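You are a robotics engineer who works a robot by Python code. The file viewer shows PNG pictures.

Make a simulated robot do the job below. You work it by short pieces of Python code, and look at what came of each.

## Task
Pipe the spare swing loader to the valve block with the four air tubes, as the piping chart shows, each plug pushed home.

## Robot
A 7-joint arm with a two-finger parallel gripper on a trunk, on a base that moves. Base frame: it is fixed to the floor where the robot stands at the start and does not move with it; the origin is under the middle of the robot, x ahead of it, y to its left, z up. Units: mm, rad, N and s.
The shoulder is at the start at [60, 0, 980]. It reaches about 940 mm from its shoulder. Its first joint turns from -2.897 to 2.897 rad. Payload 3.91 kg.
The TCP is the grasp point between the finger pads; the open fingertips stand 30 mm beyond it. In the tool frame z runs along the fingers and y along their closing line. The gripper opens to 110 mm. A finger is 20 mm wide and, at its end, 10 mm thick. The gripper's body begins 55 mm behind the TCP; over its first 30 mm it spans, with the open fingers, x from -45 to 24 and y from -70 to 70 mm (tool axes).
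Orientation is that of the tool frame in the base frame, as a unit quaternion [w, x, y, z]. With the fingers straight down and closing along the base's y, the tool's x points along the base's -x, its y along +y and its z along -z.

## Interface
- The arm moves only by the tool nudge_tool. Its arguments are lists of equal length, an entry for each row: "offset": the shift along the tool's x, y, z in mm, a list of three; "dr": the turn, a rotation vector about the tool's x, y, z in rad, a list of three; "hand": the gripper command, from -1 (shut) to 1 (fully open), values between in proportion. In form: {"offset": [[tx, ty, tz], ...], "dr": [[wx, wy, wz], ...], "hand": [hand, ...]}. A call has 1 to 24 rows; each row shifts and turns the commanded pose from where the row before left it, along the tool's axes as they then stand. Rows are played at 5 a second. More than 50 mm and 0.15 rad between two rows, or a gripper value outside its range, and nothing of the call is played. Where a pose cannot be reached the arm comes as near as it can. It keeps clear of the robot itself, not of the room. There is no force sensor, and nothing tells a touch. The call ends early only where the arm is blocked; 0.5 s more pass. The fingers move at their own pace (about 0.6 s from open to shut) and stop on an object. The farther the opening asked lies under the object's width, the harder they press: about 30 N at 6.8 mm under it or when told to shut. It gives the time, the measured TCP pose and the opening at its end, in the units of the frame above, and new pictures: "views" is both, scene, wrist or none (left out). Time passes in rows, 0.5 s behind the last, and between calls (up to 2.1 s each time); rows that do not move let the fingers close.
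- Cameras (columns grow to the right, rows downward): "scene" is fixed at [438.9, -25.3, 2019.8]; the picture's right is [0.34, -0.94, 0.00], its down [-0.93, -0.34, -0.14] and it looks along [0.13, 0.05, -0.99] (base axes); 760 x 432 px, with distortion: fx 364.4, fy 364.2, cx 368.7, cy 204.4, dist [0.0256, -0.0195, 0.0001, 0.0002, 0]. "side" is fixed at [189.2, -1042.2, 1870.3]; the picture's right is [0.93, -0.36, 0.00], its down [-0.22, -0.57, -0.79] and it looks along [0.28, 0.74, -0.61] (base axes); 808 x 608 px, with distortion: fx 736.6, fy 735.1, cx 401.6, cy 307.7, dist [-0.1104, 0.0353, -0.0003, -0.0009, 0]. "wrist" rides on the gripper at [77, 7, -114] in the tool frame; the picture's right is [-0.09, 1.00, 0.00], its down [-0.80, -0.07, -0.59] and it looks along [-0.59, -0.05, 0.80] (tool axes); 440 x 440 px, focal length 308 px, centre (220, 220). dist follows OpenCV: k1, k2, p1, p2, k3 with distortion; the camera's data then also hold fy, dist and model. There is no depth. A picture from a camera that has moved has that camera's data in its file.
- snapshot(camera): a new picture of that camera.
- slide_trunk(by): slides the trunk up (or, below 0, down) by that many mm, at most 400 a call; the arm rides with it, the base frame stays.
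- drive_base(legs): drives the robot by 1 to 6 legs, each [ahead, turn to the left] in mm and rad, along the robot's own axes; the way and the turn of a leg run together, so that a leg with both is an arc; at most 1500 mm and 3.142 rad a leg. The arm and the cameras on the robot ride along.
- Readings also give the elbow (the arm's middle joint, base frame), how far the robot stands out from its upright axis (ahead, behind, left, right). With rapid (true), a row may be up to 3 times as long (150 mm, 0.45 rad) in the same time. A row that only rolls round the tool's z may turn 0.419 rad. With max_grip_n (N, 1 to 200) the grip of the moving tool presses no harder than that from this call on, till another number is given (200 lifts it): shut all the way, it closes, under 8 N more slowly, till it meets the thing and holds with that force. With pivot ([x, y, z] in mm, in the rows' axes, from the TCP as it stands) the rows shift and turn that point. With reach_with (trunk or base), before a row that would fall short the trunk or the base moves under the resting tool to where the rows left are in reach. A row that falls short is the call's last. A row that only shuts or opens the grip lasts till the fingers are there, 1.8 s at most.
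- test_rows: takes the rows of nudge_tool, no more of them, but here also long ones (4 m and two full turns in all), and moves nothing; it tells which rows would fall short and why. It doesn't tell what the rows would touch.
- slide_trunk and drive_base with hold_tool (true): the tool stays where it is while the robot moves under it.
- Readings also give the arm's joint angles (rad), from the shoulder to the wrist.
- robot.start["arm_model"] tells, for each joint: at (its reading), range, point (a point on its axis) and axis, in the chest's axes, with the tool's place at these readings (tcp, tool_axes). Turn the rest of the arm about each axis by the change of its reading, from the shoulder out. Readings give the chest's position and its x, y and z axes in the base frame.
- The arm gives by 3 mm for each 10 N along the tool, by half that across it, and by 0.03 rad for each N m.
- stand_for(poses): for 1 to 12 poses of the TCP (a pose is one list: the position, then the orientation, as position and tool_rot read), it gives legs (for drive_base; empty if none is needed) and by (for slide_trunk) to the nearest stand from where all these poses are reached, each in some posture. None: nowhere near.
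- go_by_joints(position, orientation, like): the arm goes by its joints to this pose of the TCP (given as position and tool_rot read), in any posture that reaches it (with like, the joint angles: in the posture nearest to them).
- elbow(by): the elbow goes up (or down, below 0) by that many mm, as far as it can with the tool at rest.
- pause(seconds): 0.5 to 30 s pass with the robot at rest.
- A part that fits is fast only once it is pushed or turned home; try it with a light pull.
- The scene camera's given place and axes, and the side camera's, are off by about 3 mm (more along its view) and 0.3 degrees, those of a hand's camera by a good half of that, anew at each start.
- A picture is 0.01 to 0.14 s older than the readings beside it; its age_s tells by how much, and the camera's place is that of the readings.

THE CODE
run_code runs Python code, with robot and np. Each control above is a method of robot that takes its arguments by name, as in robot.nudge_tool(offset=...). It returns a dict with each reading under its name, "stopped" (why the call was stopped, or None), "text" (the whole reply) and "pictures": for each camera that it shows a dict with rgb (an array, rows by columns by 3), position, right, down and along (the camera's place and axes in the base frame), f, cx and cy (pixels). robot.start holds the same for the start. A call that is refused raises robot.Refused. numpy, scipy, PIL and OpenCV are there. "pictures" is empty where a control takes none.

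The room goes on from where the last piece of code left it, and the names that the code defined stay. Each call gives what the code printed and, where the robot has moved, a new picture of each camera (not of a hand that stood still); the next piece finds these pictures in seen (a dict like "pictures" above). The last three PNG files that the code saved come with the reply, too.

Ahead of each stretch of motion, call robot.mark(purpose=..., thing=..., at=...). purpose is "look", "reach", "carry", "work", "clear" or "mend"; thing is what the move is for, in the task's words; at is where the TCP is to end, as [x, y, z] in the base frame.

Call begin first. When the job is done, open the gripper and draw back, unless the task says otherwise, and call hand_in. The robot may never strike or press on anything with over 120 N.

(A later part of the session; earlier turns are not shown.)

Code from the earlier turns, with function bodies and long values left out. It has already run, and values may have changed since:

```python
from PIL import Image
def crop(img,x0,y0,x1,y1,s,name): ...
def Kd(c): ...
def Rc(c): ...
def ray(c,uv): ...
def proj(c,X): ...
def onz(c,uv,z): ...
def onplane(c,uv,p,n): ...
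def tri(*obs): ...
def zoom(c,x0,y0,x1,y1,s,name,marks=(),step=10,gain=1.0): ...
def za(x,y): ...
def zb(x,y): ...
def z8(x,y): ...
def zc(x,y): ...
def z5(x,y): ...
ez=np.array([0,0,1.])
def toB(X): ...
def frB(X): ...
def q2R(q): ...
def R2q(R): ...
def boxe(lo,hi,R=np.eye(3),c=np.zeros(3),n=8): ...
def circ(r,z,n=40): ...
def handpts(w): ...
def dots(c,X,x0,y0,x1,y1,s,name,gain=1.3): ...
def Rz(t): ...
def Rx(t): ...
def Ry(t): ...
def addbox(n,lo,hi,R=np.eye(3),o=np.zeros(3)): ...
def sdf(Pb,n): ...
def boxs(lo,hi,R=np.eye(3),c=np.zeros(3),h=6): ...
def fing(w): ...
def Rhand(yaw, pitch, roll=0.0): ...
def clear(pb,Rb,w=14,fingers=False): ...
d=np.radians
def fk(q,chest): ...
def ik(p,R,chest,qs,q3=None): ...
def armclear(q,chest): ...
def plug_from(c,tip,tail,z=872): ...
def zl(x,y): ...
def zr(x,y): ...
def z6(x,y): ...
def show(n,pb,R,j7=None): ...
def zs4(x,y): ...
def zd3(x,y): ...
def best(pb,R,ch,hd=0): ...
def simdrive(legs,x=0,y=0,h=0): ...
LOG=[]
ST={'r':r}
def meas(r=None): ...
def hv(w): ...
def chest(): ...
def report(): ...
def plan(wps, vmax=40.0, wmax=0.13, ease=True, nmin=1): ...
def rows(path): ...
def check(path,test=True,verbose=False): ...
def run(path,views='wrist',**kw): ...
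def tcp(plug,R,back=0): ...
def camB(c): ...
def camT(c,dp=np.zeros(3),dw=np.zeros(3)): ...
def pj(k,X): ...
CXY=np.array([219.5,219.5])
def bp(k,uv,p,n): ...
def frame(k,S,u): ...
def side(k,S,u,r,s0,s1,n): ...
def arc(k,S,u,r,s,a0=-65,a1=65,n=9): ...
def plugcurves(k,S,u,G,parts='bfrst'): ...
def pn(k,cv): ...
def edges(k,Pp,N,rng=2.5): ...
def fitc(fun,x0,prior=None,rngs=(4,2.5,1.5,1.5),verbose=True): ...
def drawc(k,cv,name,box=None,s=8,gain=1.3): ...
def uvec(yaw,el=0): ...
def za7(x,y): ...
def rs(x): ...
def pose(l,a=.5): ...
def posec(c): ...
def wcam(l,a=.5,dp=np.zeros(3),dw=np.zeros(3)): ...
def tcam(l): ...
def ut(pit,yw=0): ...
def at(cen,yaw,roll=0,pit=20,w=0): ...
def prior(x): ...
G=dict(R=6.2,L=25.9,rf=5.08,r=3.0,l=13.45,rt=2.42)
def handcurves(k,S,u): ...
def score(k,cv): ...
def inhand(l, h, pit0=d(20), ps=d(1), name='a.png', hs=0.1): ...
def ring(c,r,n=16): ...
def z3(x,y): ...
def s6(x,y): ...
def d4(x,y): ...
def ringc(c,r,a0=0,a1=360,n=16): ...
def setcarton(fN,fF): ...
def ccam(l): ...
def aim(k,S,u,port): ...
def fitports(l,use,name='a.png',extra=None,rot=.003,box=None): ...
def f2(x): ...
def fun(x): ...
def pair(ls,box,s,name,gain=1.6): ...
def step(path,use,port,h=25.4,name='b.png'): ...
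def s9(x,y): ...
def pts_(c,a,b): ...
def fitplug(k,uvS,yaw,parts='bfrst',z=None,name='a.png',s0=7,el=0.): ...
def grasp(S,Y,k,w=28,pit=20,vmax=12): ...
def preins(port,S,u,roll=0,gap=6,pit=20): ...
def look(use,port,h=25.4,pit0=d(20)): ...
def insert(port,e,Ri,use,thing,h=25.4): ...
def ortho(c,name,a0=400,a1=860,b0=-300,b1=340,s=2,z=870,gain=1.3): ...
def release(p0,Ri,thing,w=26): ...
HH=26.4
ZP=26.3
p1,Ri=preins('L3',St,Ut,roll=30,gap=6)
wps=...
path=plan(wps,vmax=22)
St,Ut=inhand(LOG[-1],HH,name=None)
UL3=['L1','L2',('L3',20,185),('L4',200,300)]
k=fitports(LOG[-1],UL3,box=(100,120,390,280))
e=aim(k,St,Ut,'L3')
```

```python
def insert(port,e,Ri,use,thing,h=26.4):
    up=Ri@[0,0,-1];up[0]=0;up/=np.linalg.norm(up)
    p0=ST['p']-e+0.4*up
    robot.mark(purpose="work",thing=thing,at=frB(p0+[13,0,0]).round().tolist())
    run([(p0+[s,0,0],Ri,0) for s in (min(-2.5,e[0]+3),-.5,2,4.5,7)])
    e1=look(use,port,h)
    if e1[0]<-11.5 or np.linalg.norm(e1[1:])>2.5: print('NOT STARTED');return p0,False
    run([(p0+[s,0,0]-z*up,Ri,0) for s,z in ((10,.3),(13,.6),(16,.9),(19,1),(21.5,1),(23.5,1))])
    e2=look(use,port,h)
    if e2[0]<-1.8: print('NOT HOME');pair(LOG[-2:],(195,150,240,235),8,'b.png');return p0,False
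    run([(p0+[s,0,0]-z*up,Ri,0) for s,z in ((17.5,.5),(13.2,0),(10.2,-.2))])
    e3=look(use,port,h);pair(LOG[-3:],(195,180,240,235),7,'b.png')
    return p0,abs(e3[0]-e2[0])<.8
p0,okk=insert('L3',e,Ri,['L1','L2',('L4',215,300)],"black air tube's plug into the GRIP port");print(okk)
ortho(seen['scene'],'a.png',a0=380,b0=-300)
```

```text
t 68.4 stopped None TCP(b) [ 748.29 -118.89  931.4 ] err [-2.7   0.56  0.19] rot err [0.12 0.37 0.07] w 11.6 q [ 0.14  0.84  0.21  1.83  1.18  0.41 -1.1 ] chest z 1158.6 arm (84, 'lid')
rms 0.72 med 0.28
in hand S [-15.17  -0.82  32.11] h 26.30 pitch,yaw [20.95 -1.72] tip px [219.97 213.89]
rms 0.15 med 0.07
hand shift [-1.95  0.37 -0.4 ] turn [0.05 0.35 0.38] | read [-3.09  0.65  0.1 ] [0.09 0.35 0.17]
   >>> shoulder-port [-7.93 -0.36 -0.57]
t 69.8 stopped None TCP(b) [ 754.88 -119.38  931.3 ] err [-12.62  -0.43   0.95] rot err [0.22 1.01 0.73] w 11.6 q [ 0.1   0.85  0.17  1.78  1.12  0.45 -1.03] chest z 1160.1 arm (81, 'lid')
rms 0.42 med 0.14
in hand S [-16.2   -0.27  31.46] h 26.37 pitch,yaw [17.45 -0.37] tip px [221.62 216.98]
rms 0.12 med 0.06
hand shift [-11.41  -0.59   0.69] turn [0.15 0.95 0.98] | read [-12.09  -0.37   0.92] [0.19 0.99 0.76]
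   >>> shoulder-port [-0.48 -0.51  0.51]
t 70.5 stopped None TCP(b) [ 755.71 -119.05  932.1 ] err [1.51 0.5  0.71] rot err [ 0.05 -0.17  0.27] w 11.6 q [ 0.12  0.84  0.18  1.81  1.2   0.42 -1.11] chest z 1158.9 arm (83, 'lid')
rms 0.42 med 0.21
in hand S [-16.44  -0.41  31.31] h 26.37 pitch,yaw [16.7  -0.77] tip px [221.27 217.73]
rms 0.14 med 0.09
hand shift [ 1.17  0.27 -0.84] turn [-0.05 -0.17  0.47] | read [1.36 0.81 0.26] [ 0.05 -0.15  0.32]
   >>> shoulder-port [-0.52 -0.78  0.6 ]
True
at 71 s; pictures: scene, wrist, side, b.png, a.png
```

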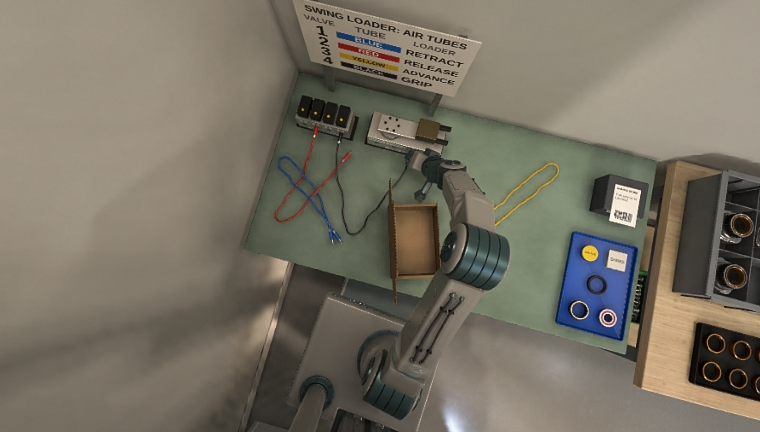

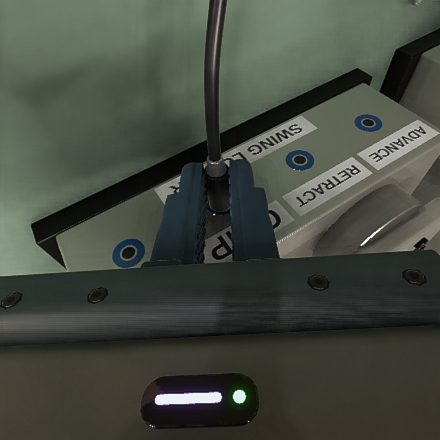

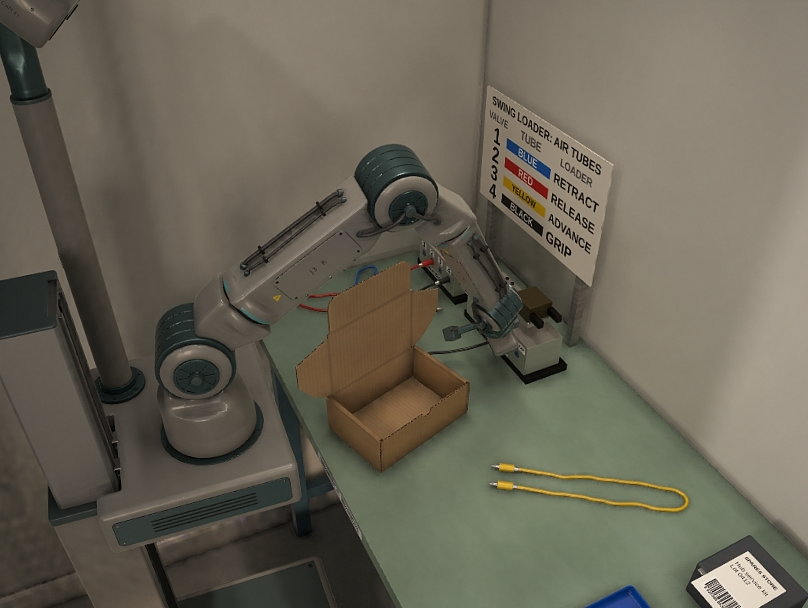

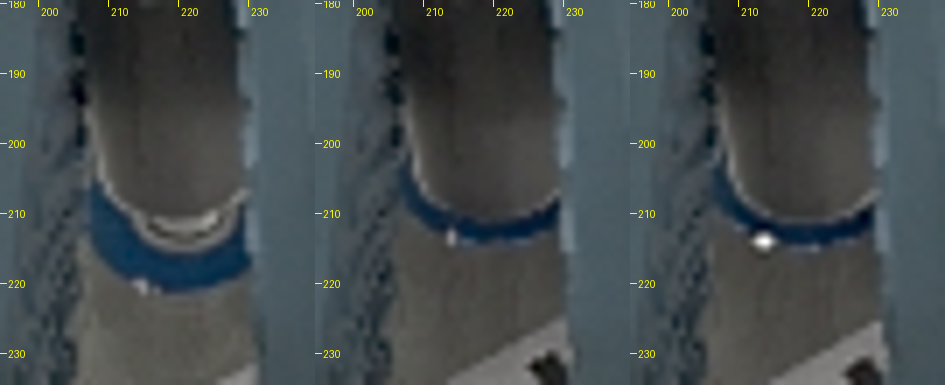

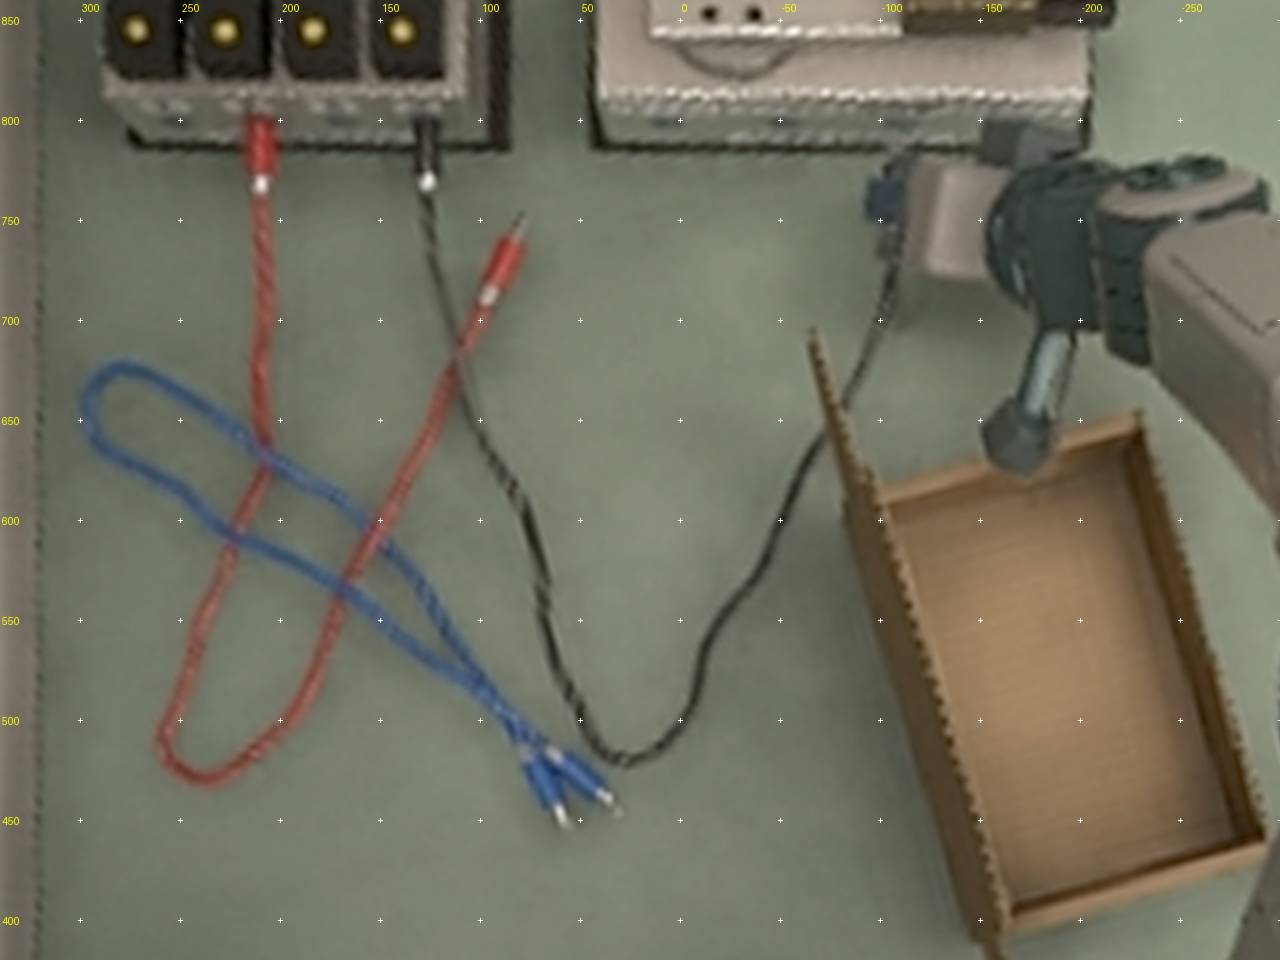

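```python
l=[l for l in LOG if abs(l['p'][2]-906.7)<1.5][-1];k=wcam(l);Sr,Yr=fitplug(k,(371,122),d(-25),name=None)
def release(p0,Ri,thing,w=26):
    pn_=p0+[12.5,0,0];robot.mark(purpose="clear",thing=thing,at=frB(pn_-Ri@[0,0,40]).round().tolist())
    run([(pn_,Ri,0),(pn_,Ri,w)],views=None);return pn_
ZP=26.2
Rg=Rhand(Yr+d(6),d(20));pg=tcp(Sr-15.5*uvec(Yr),Rg)
pn_=p0+[12.5,0,0];ST0=dict(ST)
wps=[(pn_-Ri@[0,0,32],Ri,26),at([738,-100,975],0,14,6,26),at([735,-40,985],-3,3,3,26),at([722,35,972],-10,0,12,24),(pg-Rg@[0,0,55],Rg,22)]
ST.update(p=pn_,w=26);path=plan(wps,vmax=25);check(path,test=False);ST.update(ST0)
pn_=release(p0,Ri,"black air tube's plug in the GRIP port")
robot.mark(purpose="reach",thing="red air tube's second plug",at=frB(pg).round().tolist())
r=run(path);LOG[-1]['m']=posec(LOG[-1]['c']);k=wcam(LOG[-1])
Sr,Yr=fitplug(k,pj(k,Sr)[0],Yr)
```

```text
rms 0.51 med 0.38
shoulder [735.07  84.24] yaw -25.6 | free [733.49  83.42 869.75] [-23.29  -4.16]
15 rows; hand (np.float64(12.0), 'loader') 0 arm (76, 'lid') q end [-1.14  0.94 -0.67  1.67  0.5   0.5   0.59]
t 71.2 stopped None TCP(b) [ 756.41 -119.11  930.4 ] err [-0.09  0.33 -0.81] rot err [ 0.04 -0.28  0.24] w 26.6 q [ 0.12  0.85  0.18  1.8   1.19  0.43 -1.1 ] chest z 1158.9 arm (82, 'lid')
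t 74.7 stopped None TCP(b) [694.86 101.33 943.1 ] err [-0.08  1.05 -0.7 ] rot err [ 0.17 -0.01  0.33] w 22.2 q [-1.13  0.94 -0.65  1.67  0.48  0.49  0.61] chest z 1159.2 arm (111, 'lid')
rms 0.28 med 0.1
shoulder [734.39  84.36] yaw -24.7 | free [734.99  84.1  866.62] [-24.7   -1.24]
at 75 s; pictures: scene, wrist, side, a.png
```

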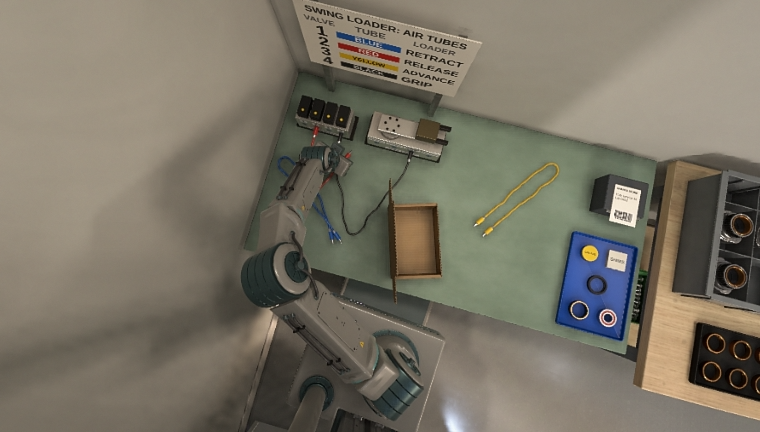

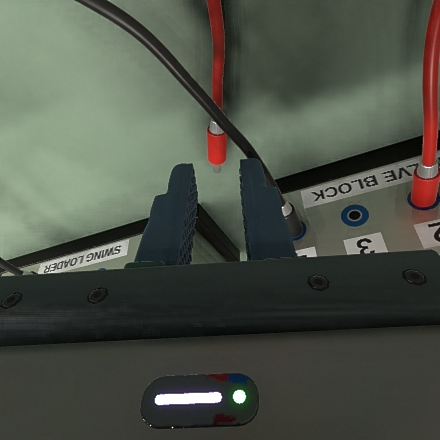

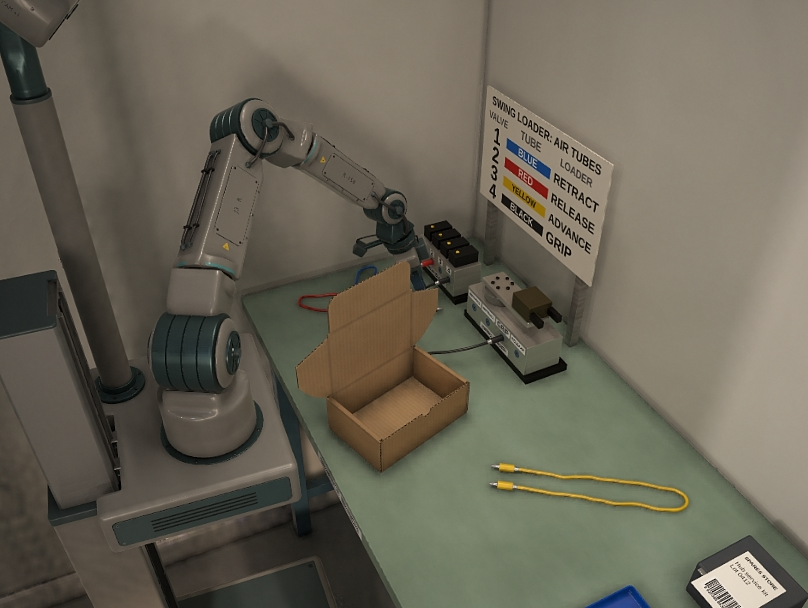

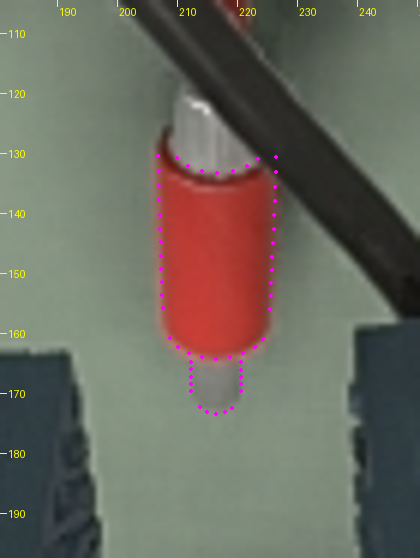

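```python
for uv,z in [((250,158),907),((235,141),905),((215,117),902)]:
    X=bp(k,uv,[0,0,z],ez);print(X,k['R'].T@(X-k['p']))
Rg=Rhand(Yr+d(4),d(20));pg=tcp(Sr-15.5*uvec(Yr),Rg)-(k['p']-ST['p'])*[1,1,0]
path=plan([(pg-Rg@[6,8,42],Rg,21),(pg-Rg@[2,6,22],Rg,21),(pg-Rg@[0,0,14],Rg,21),(pg,Rg,21)],vmax=11)+[(pg,Rg,0)];check(path,test=False)
r=run(path);LOG[-1]['m']=posec(LOG[-1]['c'])
St,Ut=inhand(LOG[-1],HH)
```

```text
[705.81 115.31 907.  ] [ 6.88 17.5  36.28]
[693.42 111.96 905.  ] [17.52 10.25 34.54]
[678.3  108.08 902.  ] [30.76  1.6  32.93]
8 rows; hand (np.float64(43.5), 'vplate') 6 arm (96, 'lid') q end [-1.06  1.05 -0.6   1.6   0.51  0.44  0.61]
t 77.0 stopped None TCP(b) [712.47  93.94 891.4 ] err [ 0.09  0.29 -0.72] rot err [ 0.25 -0.05  0.25] w 11.6 q [-1.06  1.04 -0.59  1.61  0.51  0.43  0.6 ] chest z 1159.2 arm (96, 'lid')
rms 0.36 med 0.14
in hand S [-14.46  -0.2   31.23] h 26.34 pitch,yaw [18.68 -0.2 ] tip px [221.55 214.41]
at 77 s; pictures: scene, wrist, side, a.png
```

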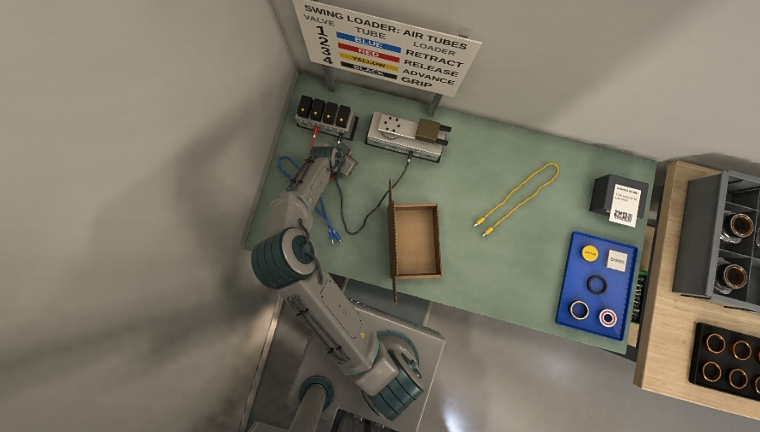

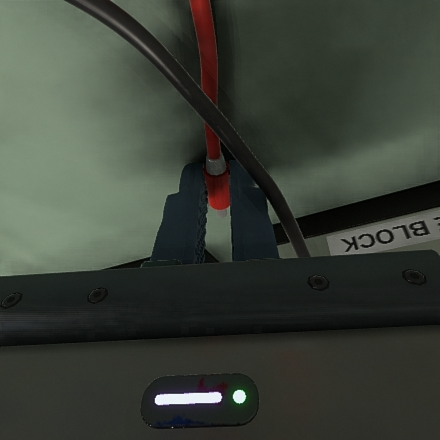

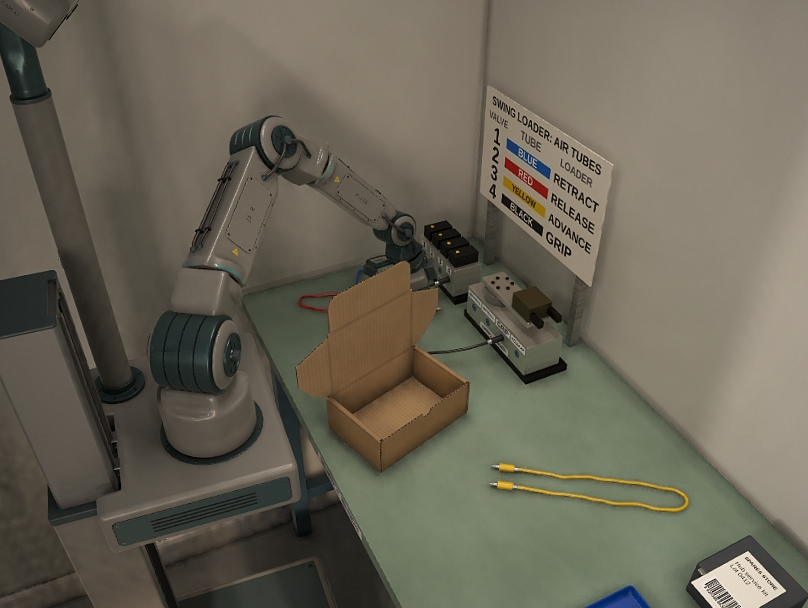

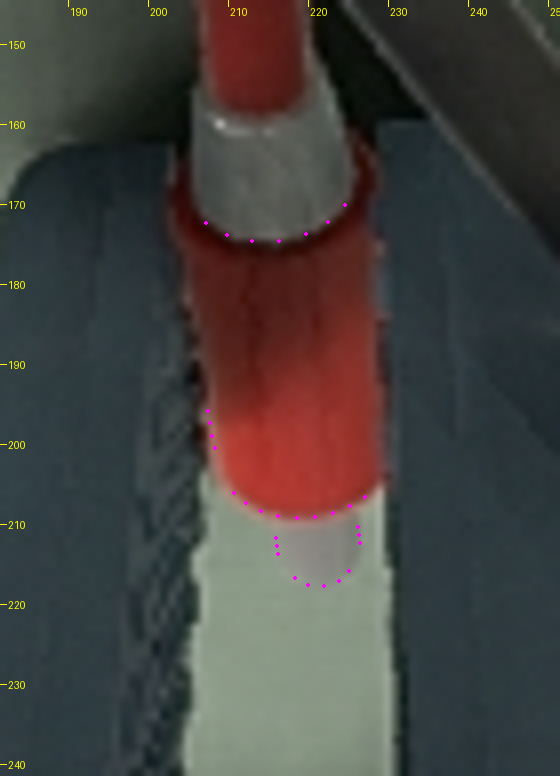

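```python
p1,Ri=preins('L4',St,Ut,roll=30,gap=6)
wps=[at([727,72,878],-22,0,19),at([733,25,915],-24,0,13),at([734,-28,958],-16,0,5),at([735,-85,968],-10,8,3),at([734,-140,955],-4,24,12),at([733,-163,925],0,30,19),(p1-[7,0,0],Ri,0),(p1,Ri,0)]
path=plan(wps,vmax=24);check(path,test=False)
robot.mark(purpose="carry",thing="red air tube's second plug to the RELEASE port",at=frB(p1).round().tolist())
r=run(path);LOG[-1]['m']=posec(LOG[-1]['c'])
St,Ut=inhand(LOG[-1],HH,name=None)
UL4=['L1','L2',('L4',20,185)]
k=fitports(LOG[-1],UL4,box=(150,80,440,280));e=aim(k,St,Ut,'L4')
s=robot.snapshot(camera='scene');ortho(s['pictures']['scene'],'b.png',a0=380,b0=-300)
```

```text
16 rows; hand (np.float64(24.6), 'loader') 15 arm (66, 'lid') q end [ 0.22  0.83  0.17  1.84  1.16  0.48 -1.17]
t 80.7 stopped None TCP(b) [ 736.6  -173.37  929.2 ] err [-1.68  1.21 -0.99] rot err [ 0.08 -0.22  0.03] w 11.6 q [ 0.27  0.84  0.23  1.85  1.11  0.44 -1.15] chest z 1158.9 arm (96, 'lid')
rms 0.42 med 0.24
in hand S [-14.41  -0.22  31.12] h 26.34 pitch,yaw [18.35  0.08] tip px [221.62 214.55]
rms 0.17 med 0.1
hand shift [ 0.05 -0.12 -1.61] turn [-0.06 -0.08  0.33] | read [-1.48  0.48 -1.2 ] [ 0.03 -0.13  0.13]
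tip-port [-6.08  0.03 -1.4 ] axis yaw,elev [-0.42  1.54]
at 81 s; pictures: scene, wrist, side, a.png, b.png
```

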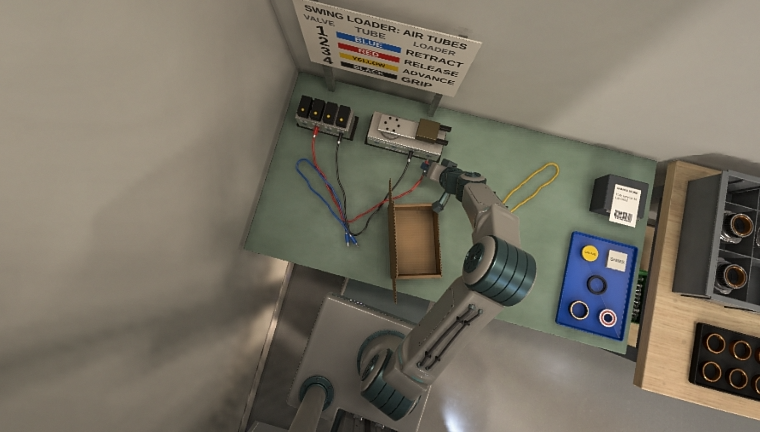

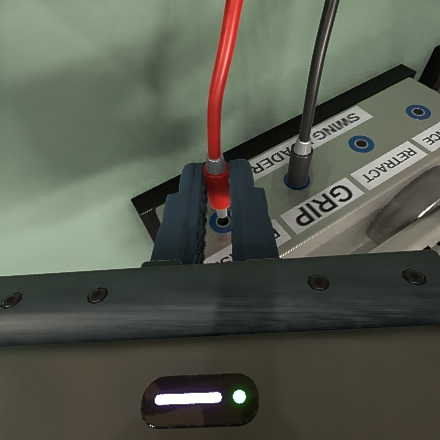

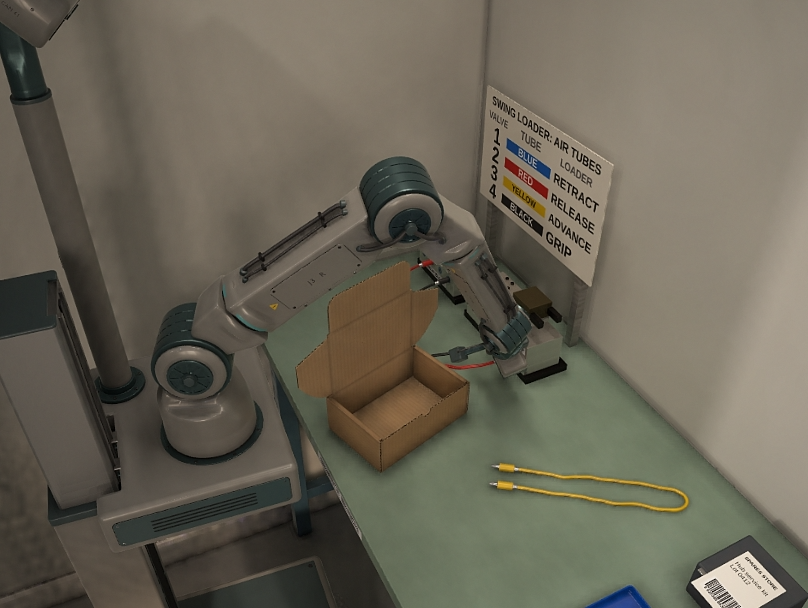

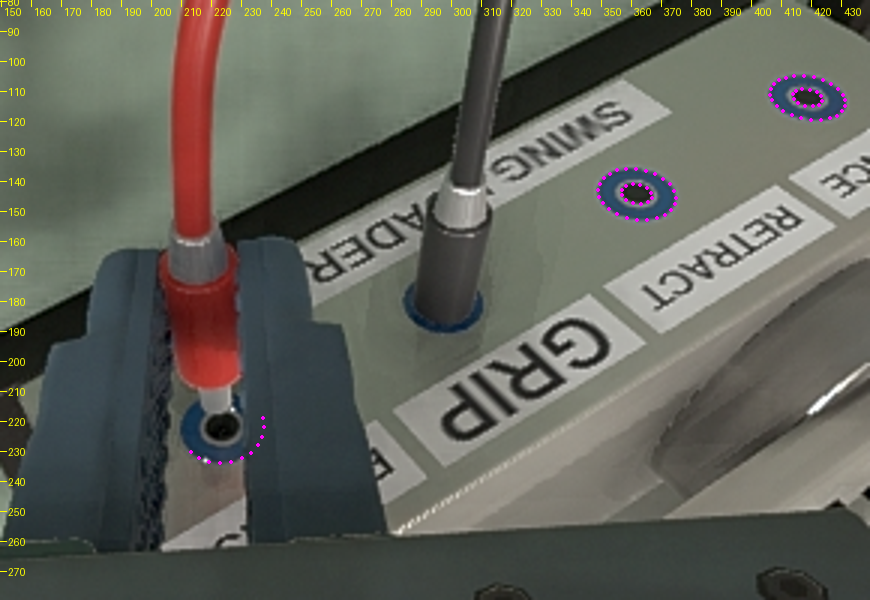

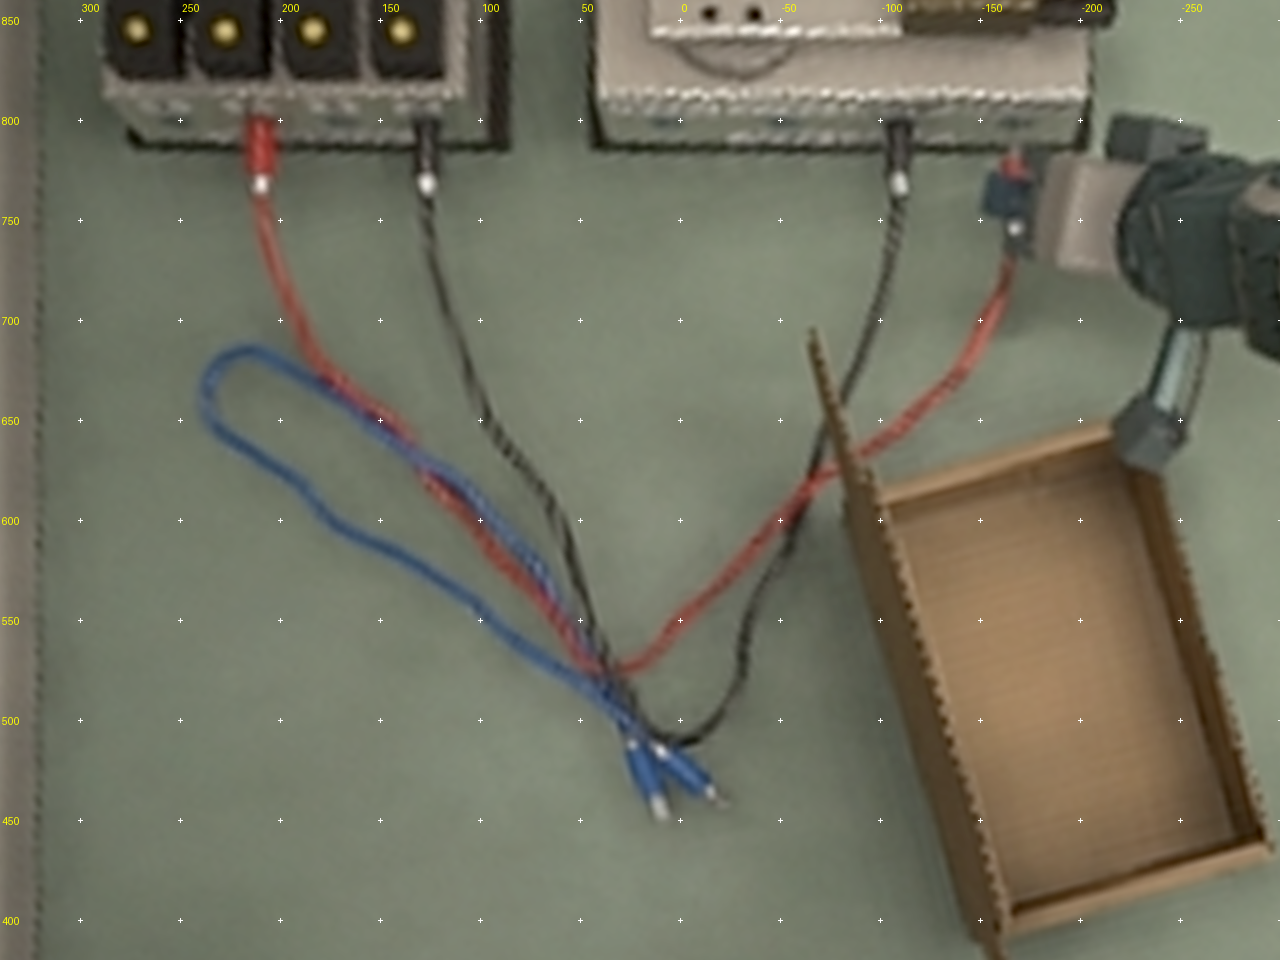

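```python
p0,okk=insert('L4',e,Ri,[('L1',0,360),'L2',('L3',50,180)],"red air tube's plug into the RELEASE port");print(okk)
```

```text
t 82.8 stopped None TCP(b) [ 749.04 -173.57  930.9 ] err [-2.32  1.24 -1.04] rot err [ 0.17 -0.26  0.15] w 11.6 q [ 0.24  0.85  0.21  1.8   1.08  0.47 -1.1 ] chest z 1158.8 arm (90, 'lid')
rms 0.74 med 0.33
in hand S [-14.14  -0.63  31.26] h 26.30 pitch,yaw [19.32 -1.01] tip px [220.44 213.8 ]
rms 0.15 med 0.12
hand shift [-1.09 -0.47 -1.57] turn [-0.06 -0.17  0.43] | read [-2.37  0.53 -1.19] [ 0.12 -0.22  0.24]
   >>> shoulder-port [-7.77 -0.65 -0.34]
t 84.2 stopped None TCP(b) [ 758.04 -175.08  931.3 ] err [-9.82 -0.77  0.23] rot err [0.07 0.77 0.76] w 11.6 q [ 0.21  0.87  0.17  1.75  1.03  0.51 -1.03] chest z 1160.2 arm (88, 'lid')
rms 0.27 med 0.17
in hand S [-14.57  -0.58  31.14] h 26.41 pitch,yaw [18.   -1.18] tip px [220.54 214.94]
rms 0.24 med 0.11
hand shift [-10.06  -1.38   0.1 ] turn [0.06 0.83 0.89] | read [-10.3   -0.73   0.84] [0.22 0.81 0.74]
   >>> shoulder-port [-0.35 -0.9   0.32]
t 85.1 stopped None TCP(b) [ 756.9  -174.37  932.1 ] err [ 2.34  0.53 -0.01] rot err [-0.05 -0.24  0.12] w 11.6 q [ 0.24  0.85  0.2   1.78  1.07  0.47 -1.08] chest z 1159.7 arm (89, 'lid')
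rms 0.25 med 0.18
in hand S [-14.72  -0.41  31.  ] h 26.37 pitch,yaw [17.47 -0.61] tip px [221.09 215.42]
rms 0.21 med 0.11
hand shift [ 2.6  -0.35 -1.36] turn [-0.23 -0.15  0.31] | read [ 1.75 -0.05 -0.57] [-0.06 -0.2   0.15]
   >>> shoulder-port [-0.41 -0.77  0.5 ]
True
at 85 s; pictures: scene, wrist, side, b.png
```

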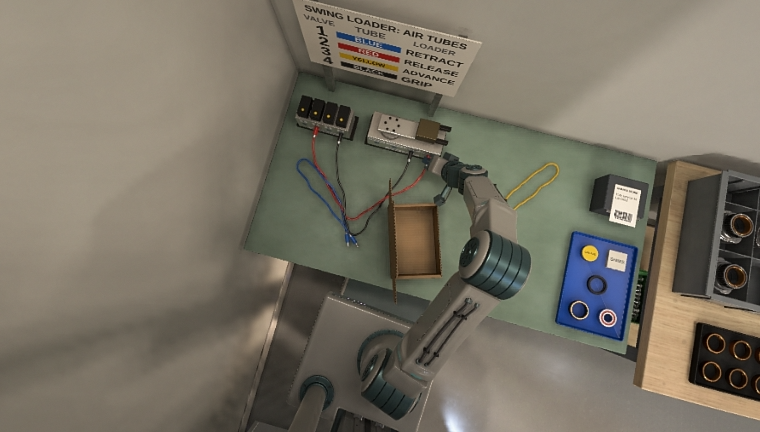

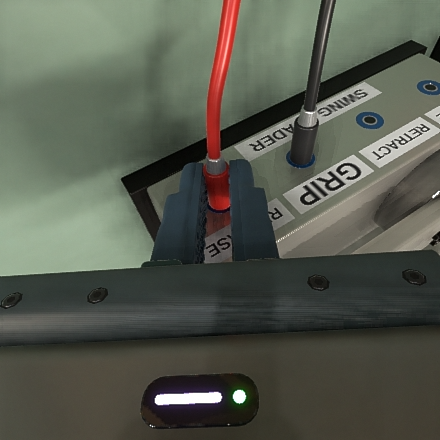

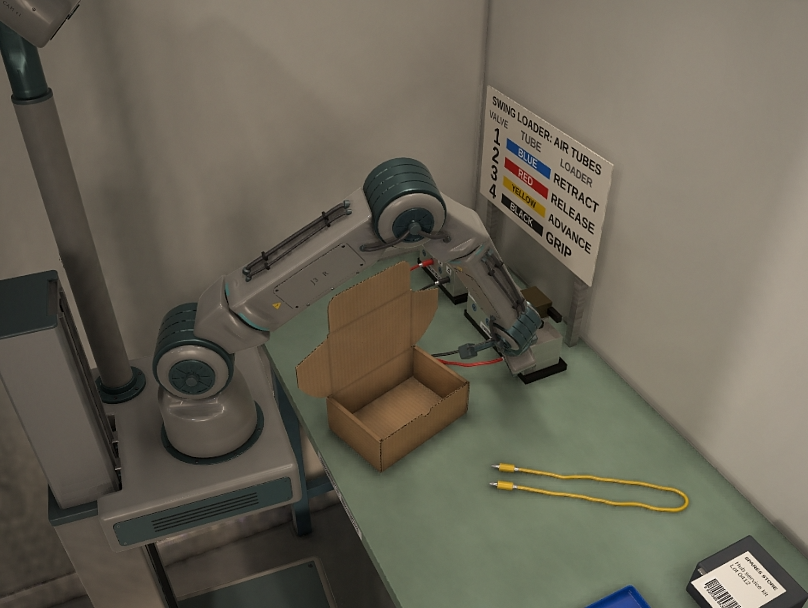

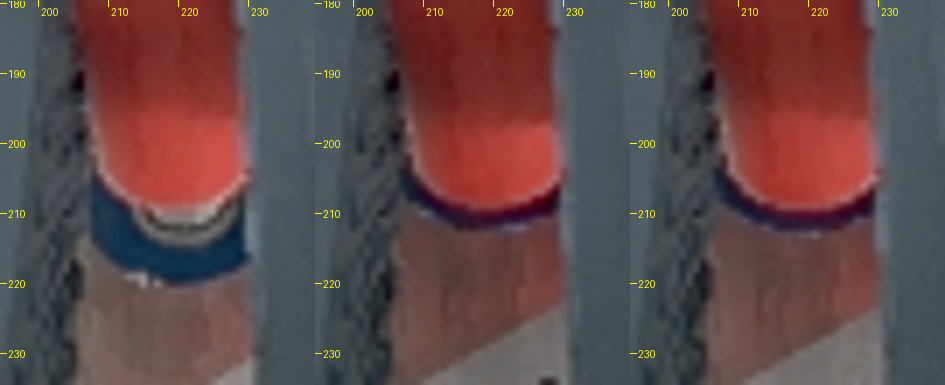

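```python
fr=[robot.snapshot(camera='scene')['pictures']['scene'] for i in range(4)]
Sa=dict(fr[0]);Sa['rgb']=np.mean([f['rgb'] for f in fr],0).astype('u1')
ortho(Sa,'a.png',a0=400,a1=720,b0=-130,b1=270,s=3)
```

```text
at 85 s; pictures: a.png
```

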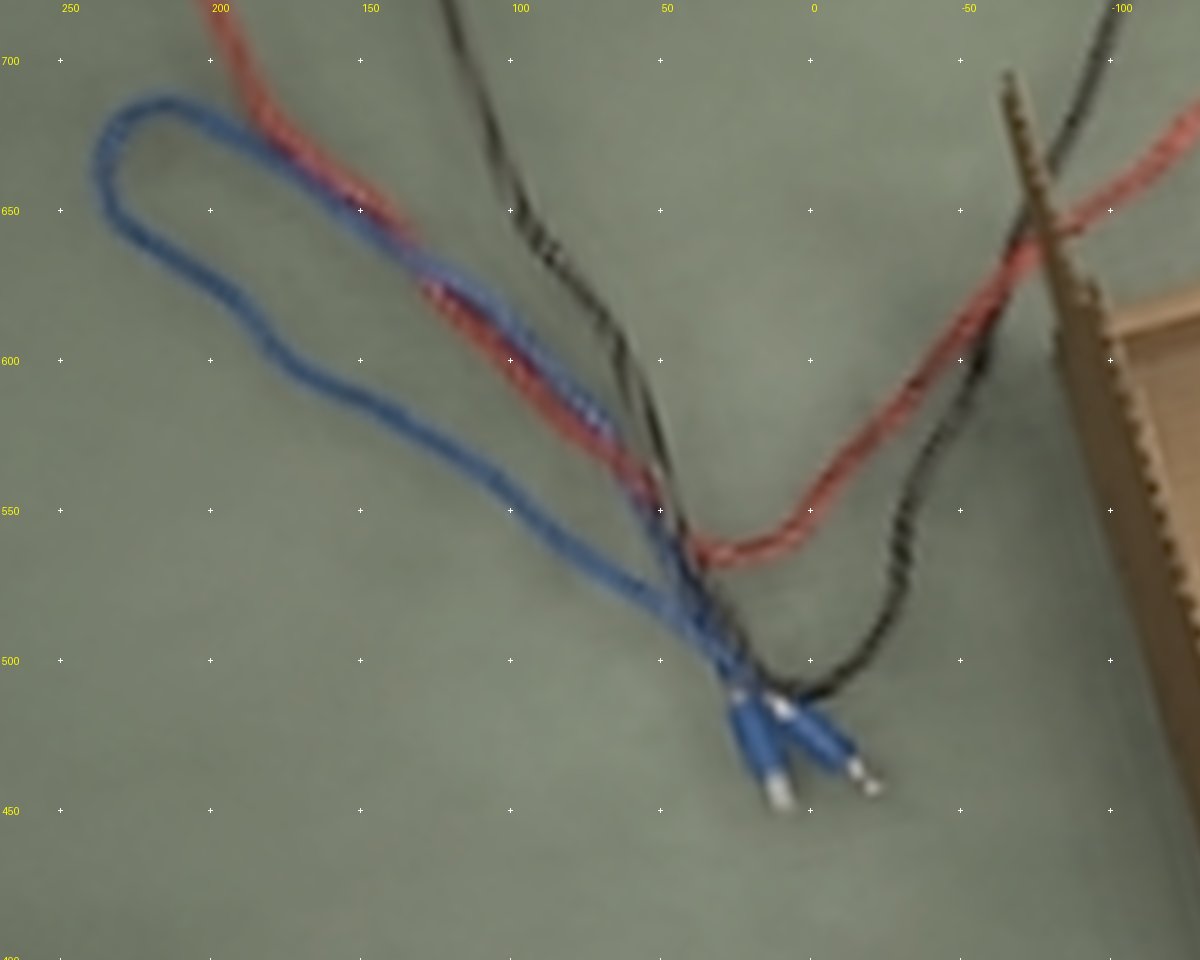

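```python
SA=np.array([458.,-12.5,868.5]);YA=d(-132)
pn_=p0+[12.5,0,0];ST0=dict(ST)
Rg=Rhand(YA+d(2),d(20));pg=tcp(SA-14.5*uvec(YA),Rg)
wps=[(pn_-Ri@[0,0,32],Ri,26),at([738,-145,978],0,14,6,26),at([735,-70,990],-8,3,3,26),at([705,5,985],-35,0,8,26),at([610,30,975],-75,0,14,24),at([520,15,950],-112,0,18,22),(pg-Rg@[0,0,45]+12*uvec(YA),Rg,20)]
ST.update(p=pn_,w=26);path=plan(wps,vmax=32,wmax=.14);check(path,test=False,verbose=True);ST.update(ST0)
```

```text
[ 749.59 -186.59  948.15] (np.float64(13.3), 'loader') (95, 'lid') [ 0.25  0.81  0.18  1.81  1.05  0.51 -1.06]
[ 742.57 -187.21  970.02] (np.float64(21.7), 'loader') (98, 'lid') [ 0.15  0.74  0.08  1.81  0.93  0.56 -0.91]
[ 738.02 -173.29  989.04] (np.float64(30.2), 'loader') (97, 'lid') [-0.02  0.7  -0.07  1.77  0.75  0.64 -0.68]
[ 735.43 -153.8  1002.24] (np.float64(40.6), 'loader') (95, 'lid') [-0.18  0.69 -0.19  1.72  0.6   0.72 -0.48]
[ 734.57 -127.71 1009.6 ] (np.float64(47.1), 'lid') (91, 'lid') [-0.32  0.68 -0.27  1.7   0.52  0.74 -0.3 ]
[ 734.09  -93.19 1014.81] (np.float64(36.6), 'lid') (83, 'lid') [-0.46  0.7  -0.35  1.67  0.46  0.77 -0.11]
[ 732.83  -63.75 1016.07] (np.float64(48.9), 'flaps') (85, 'lid') [-0.58  0.72 -0.42  1.64  0.42  0.8   0.07]
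[ 726.87  -36.98 1015.08] (np.float64(30.9), 'flaps') (85, 'lid') [-0.69  0.73 -0.48  1.65  0.42  0.78  0.26]
[ 716.81  -12.85 1013.32] (np.float64(19.5), 'flaps') (88, 'lid') [-0.79  0.74 -0.54  1.66  0.43  0.77  0.45]
[ 705.      4.35 1011.39] (np.float64(29.1), 'flaps') (94, 'lid') [-0.89  0.76 -0.6   1.68  0.43  0.76  0.62]
[ 691.96   13.84 1009.7 ] (np.float64(30.0), 'flaps') (98, 'lid') [-0.97  0.77 -0.66  1.71  0.44  0.76  0.78]
[ 675.15   21.97 1008.01] (np.float64(39.7), 'flaps') (102, 'lid') [-1.05  0.78 -0.72  1.74  0.45  0.77  0.93]
[ 655.87   28.64 1006.18] (np.float64(57.8), 'flaps') (107, 'lid') [-1.13  0.79 -0.77  1.78  0.47  0.78  1.09]
[ 635.6    33.43 1004.08] (np.float64(66.0), 'flaps') (111, 'lid') [-1.21  0.8  -0.83  1.82  0.48  0.79  1.23]
[ 615.84   35.89 1001.58] (np.float64(76.2), 'flaps') (114, 'lid') [-1.28  0.81 -0.87  1.85  0.5   0.81  1.37]
[597.66  35.8  998.52] (np.float64(80.4), 'flaps') (117, 'lid') [-1.34  0.83 -0.91  1.89  0.52  0.84  1.5 ]
[580.05  34.   994.7 ] (np.float64(82.1), 'flaps') (117, 'lid') [-1.38  0.84 -0.95  1.91  0.55  0.87  1.62]
[562.46  30.99 989.87] (np.float64(83.2), 'flaps') (116, 'lid') [-1.41  0.86 -0.97  1.95  0.58  0.9   1.73]
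[544.51  27.21 983.76] (np.float64(81.6), 'flaps') (114, 'lid') [-1.44  0.87 -0.99  1.98  0.61  0.93  1.84]
[525.79  23.1  976.14] (np.float64(77.8), 'flaps') (111, 'lid') [-1.47  0.89 -1.01  2.02  0.65  0.95  1.94]
[505.92  18.08 963.86] (np.float64(72.9), 'lid') (107, 'lid') [-1.48  0.91 -1.    2.06  0.7   0.96  2.03]
[484.98  11.32 944.83] (np.float64(68.3), 'lid') (101, 'lid') [-1.49  0.94 -0.98  2.11  0.77  0.95  2.11]
[475.33   8.01 935.41] (np.float64(66.2), 'lid') (98, 'lid') [-1.48  0.95 -0.97  2.13  0.81  0.95  2.14]
23 rows; hand (np.float64(13.3), 'loader') 0 arm (83, 'lid') q end [-1.48  0.95 -0.97  2.13  0.81  0.95  2.14]
at 85 s; pictures: none, as the robot has not moved
```

```python
wps=[(pn_-Ri@[0,0,32],Ri,26),at([738,-145,980],0,14,5,26),at([736,-70,997],-8,3,2,26),at([708,8,997],-35,0,6,26),at([610,32,980],-75,0,14,24),at([520,15,950],-112,0,18,22),(pg-Rg@[0,0,45]+12*uvec(YA),Rg,20)]
pn_=release(p0,Ri,"red air tube's plug in the RELEASE port")
path=plan(wps,vmax=32,wmax=.14);check(path[2:],test=False)
robot.mark(purpose="reach",thing="blue air tube's first plug",at=frB(pg).round().tolist())
r=run(path);LOG[-1]['m']=posec(LOG[-1]['c']);k=wcam(LOG[-1])
zoom(LOG[-1]['c'],130,0,330,210,5,'a.png',gain=1.3,marks=pj(k,SA))
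```

```text
t 85.7 stopped None TCP(b) [ 756.36 -174.73  931.9 ] err [-0.5   0.08 -0.04] rot err [-0.05 -0.24  0.12] w 25.4 q [ 0.24  0.86  0.2   1.78  1.07  0.47 -1.08] chest z 1160.3 arm (90, 'lid')
21 rows; hand (np.float64(30.0), 'flaps') 6 arm (90, 'lid') q end [-1.47  0.94 -0.95  2.13  0.79  0.94  2.16]
t 90.9 stopped None TCP(b) [474.05   7.59 934.  ] err [-1.27 -0.42 -1.41] rot err [ 0.08 -0.08  0.06] w 19.8 q [-1.46  0.93 -0.94  2.13  0.78  0.92  2.16] chest z 1160.5 arm (95, 'lid')
at 91 s; pictures: scene, wrist, side, a.png
```

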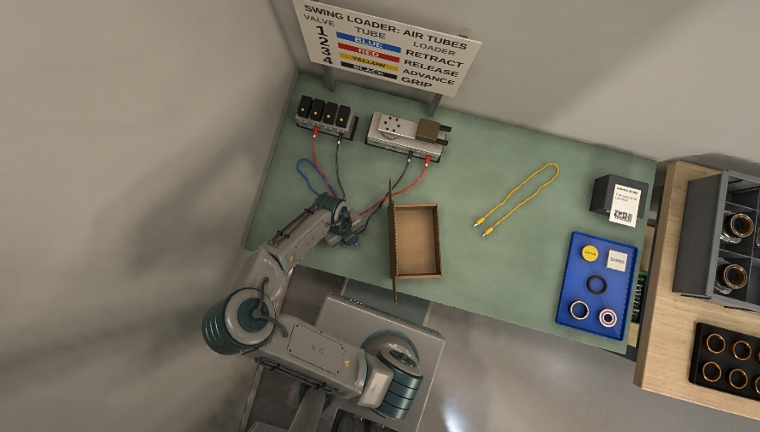

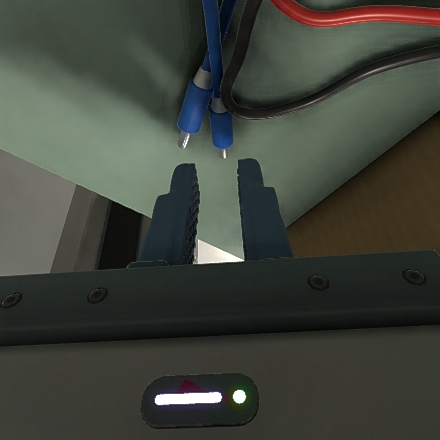

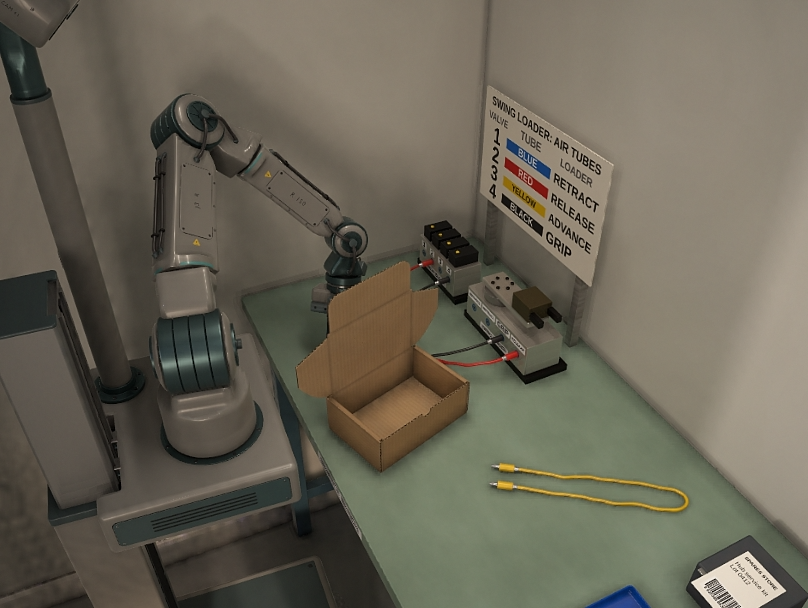

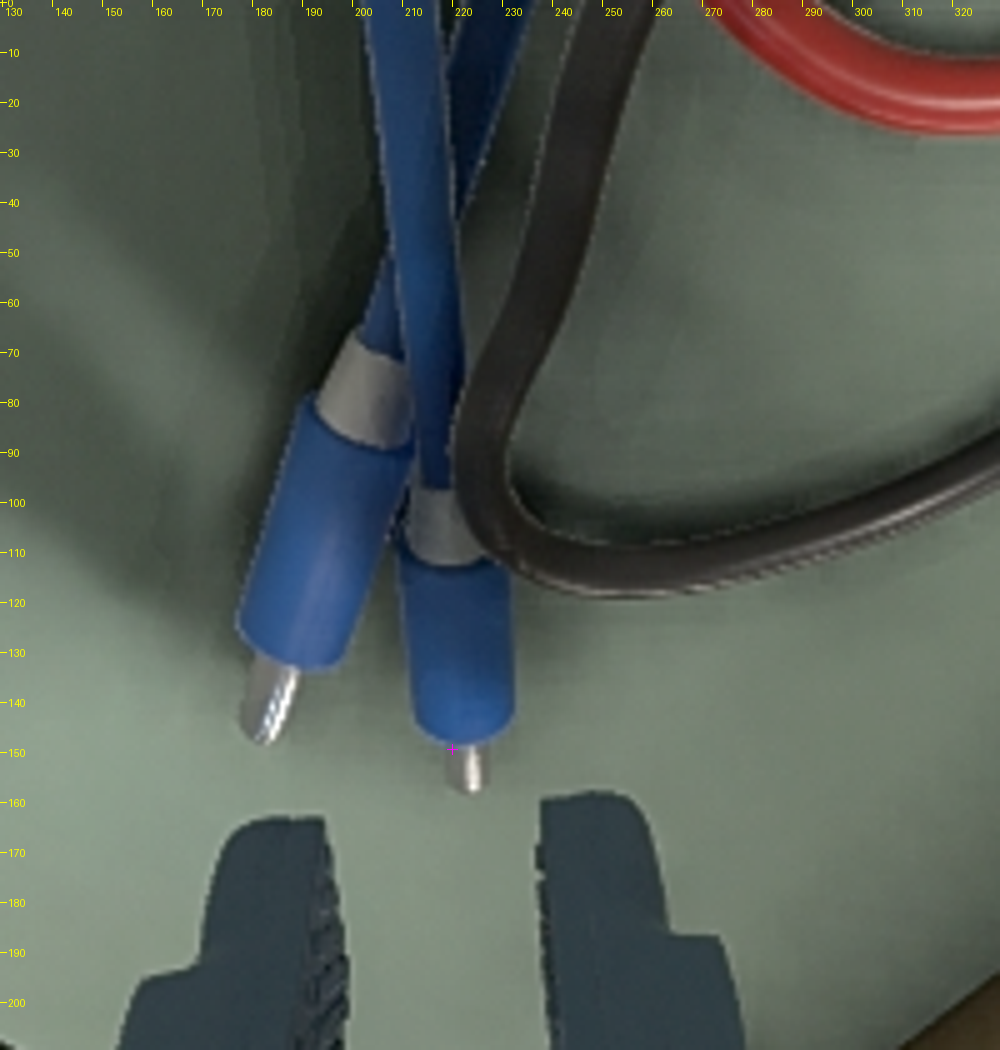

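```python
def fitfree(k,S,yaw,el,parts='bfrst',s0=7,name=None,zr=(0,),wel=1):
    g=dict(G,s0=s0);C=k['C'];best=None
    for dz in zr:
        Sx=C+(S-C)*(C[2]-S[2]-dz)/(C[2]-S[2])
        for de in d([-12,-8,-4,0,4,8,12]):
            for dy in d([-4,0,4]):
                for da in(-1.5,0,1.5):
                    for db in(-1.5,0,1.5):
                        x=np.r_[Sx+[da,db,0],yaw+dy,el+de];s=score(k,plugcurves(k,x[:3],uvec(x[3],x[4]),g,parts))
                        if best is None or s>best[0]: best=(s,x)
    x=fitc(lambda y:[(k,plugcurves(k,y[:3],uvec(y[3],y[4]),g,parts))],best[1],lambda y:np.array([(y[4]-el)*wel*.3]),rngs=(2,1.5,1.2))
    print('shoulder',x[:3],'yaw,elev',np.degrees(x[3:]))
    if name: drawc(k,plugcurves(k,x[:3],uvec(x[3],x[4]),g,parts),name,s=6)
    return x
xA=fitfree(k,bp(k,(222.3,142.5),[0,0,867.5],ez),d(-130),0,name='a.png',zr=(0,3,6,10,15))
xB=fitfree(k,bp(k,(187.3,127),[0,0,867.5],ez),d(-152),0,name='b.png',zr=(0,5,10,15,20,25))
# tube heights from apparent width
for n,uv,wpx in [('black apex',(252,113.3),11.3),('black',(226,90),10.8),('black',(244,40),12.4),('A',(213,30),13.6),('A',(216.5,85),10)]:
    dep=308*6/wpx;X=k['C']+k['M'].T@np.r_[(np.array(uv)-CXY)/308,1]*dep;print(n,X)
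```

```text
rms 0.55 med 0.21
shoulder [463.08  -9.37 866.9 ] yaw,elev [-131.94   -3.51]
rms 0.5 med 0.21
shoulder [463.95  18.95 877.86] yaw,elev [-155.54    3.63]
black apex [492.82  -1.14 876.17]
black [485.11   9.76 858.65]
black [509.72  22.89 858.72]
A [505.5   39.94 868.29]
A [476.97   8.63 843.62]
at 91 s; pictures: a.png, b.png
```

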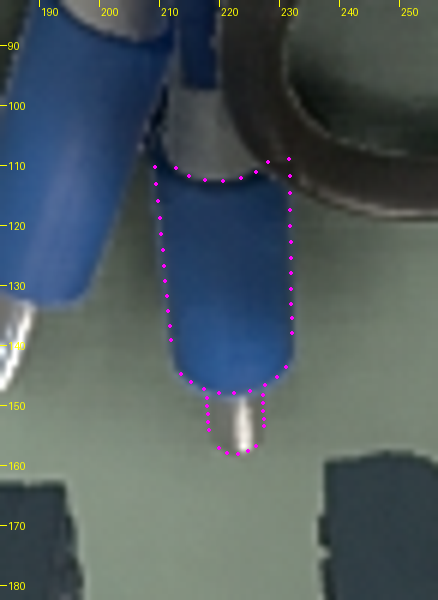

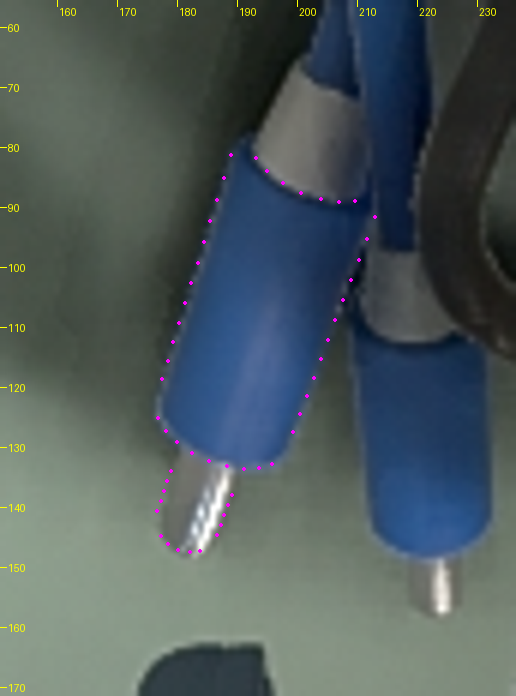

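```python
SA=np.r_[xA[:2],867.3];YA=xA[3];uA=uvec(YA,xA[4])
Rg=Rhand(YA,d(17));pg=SA-13.8*uA-Rg@[0,0,25.3]-(k['p']-ST['p'])*[1,1,0];print(pg)
f=uvec(YA)
path=plan([(pg+17*f+[0,0,16],Rg,18),(pg+14*f+[0,0,3],Rg,17.5),(pg+6*f+[0,0,1],Rg,17.5),(pg,Rg,17.5)],vmax=10);check(path,test=False)
r=run(path);LOG[-1]['m']=posec(LOG[-1]['c']);k=wcam(LOG[-1])
zoom(LOG[-1]['c'],150,110,290,250,6,'a.png',gain=1.4)
```

```text
[478.32   6.01 892.34]
7 rows; hand (np.float64(52.0), 'lid') 3 arm (79, 'lid') q end [-1.39  0.99 -0.84  2.14  0.91  0.82  2.11]
t 92.6 stopped None TCP(b) [478.     5.73 891.9 ] err [-0.31 -0.28 -0.44] rot err [-0.05  0.45 -0.07] w 17.9 q [-1.39  0.99 -0.85  2.13  0.91  0.83  2.1 ] chest z 1160.3 arm (86, 'lid')
at 93 s; pictures: scene, wrist, side, a.png
```

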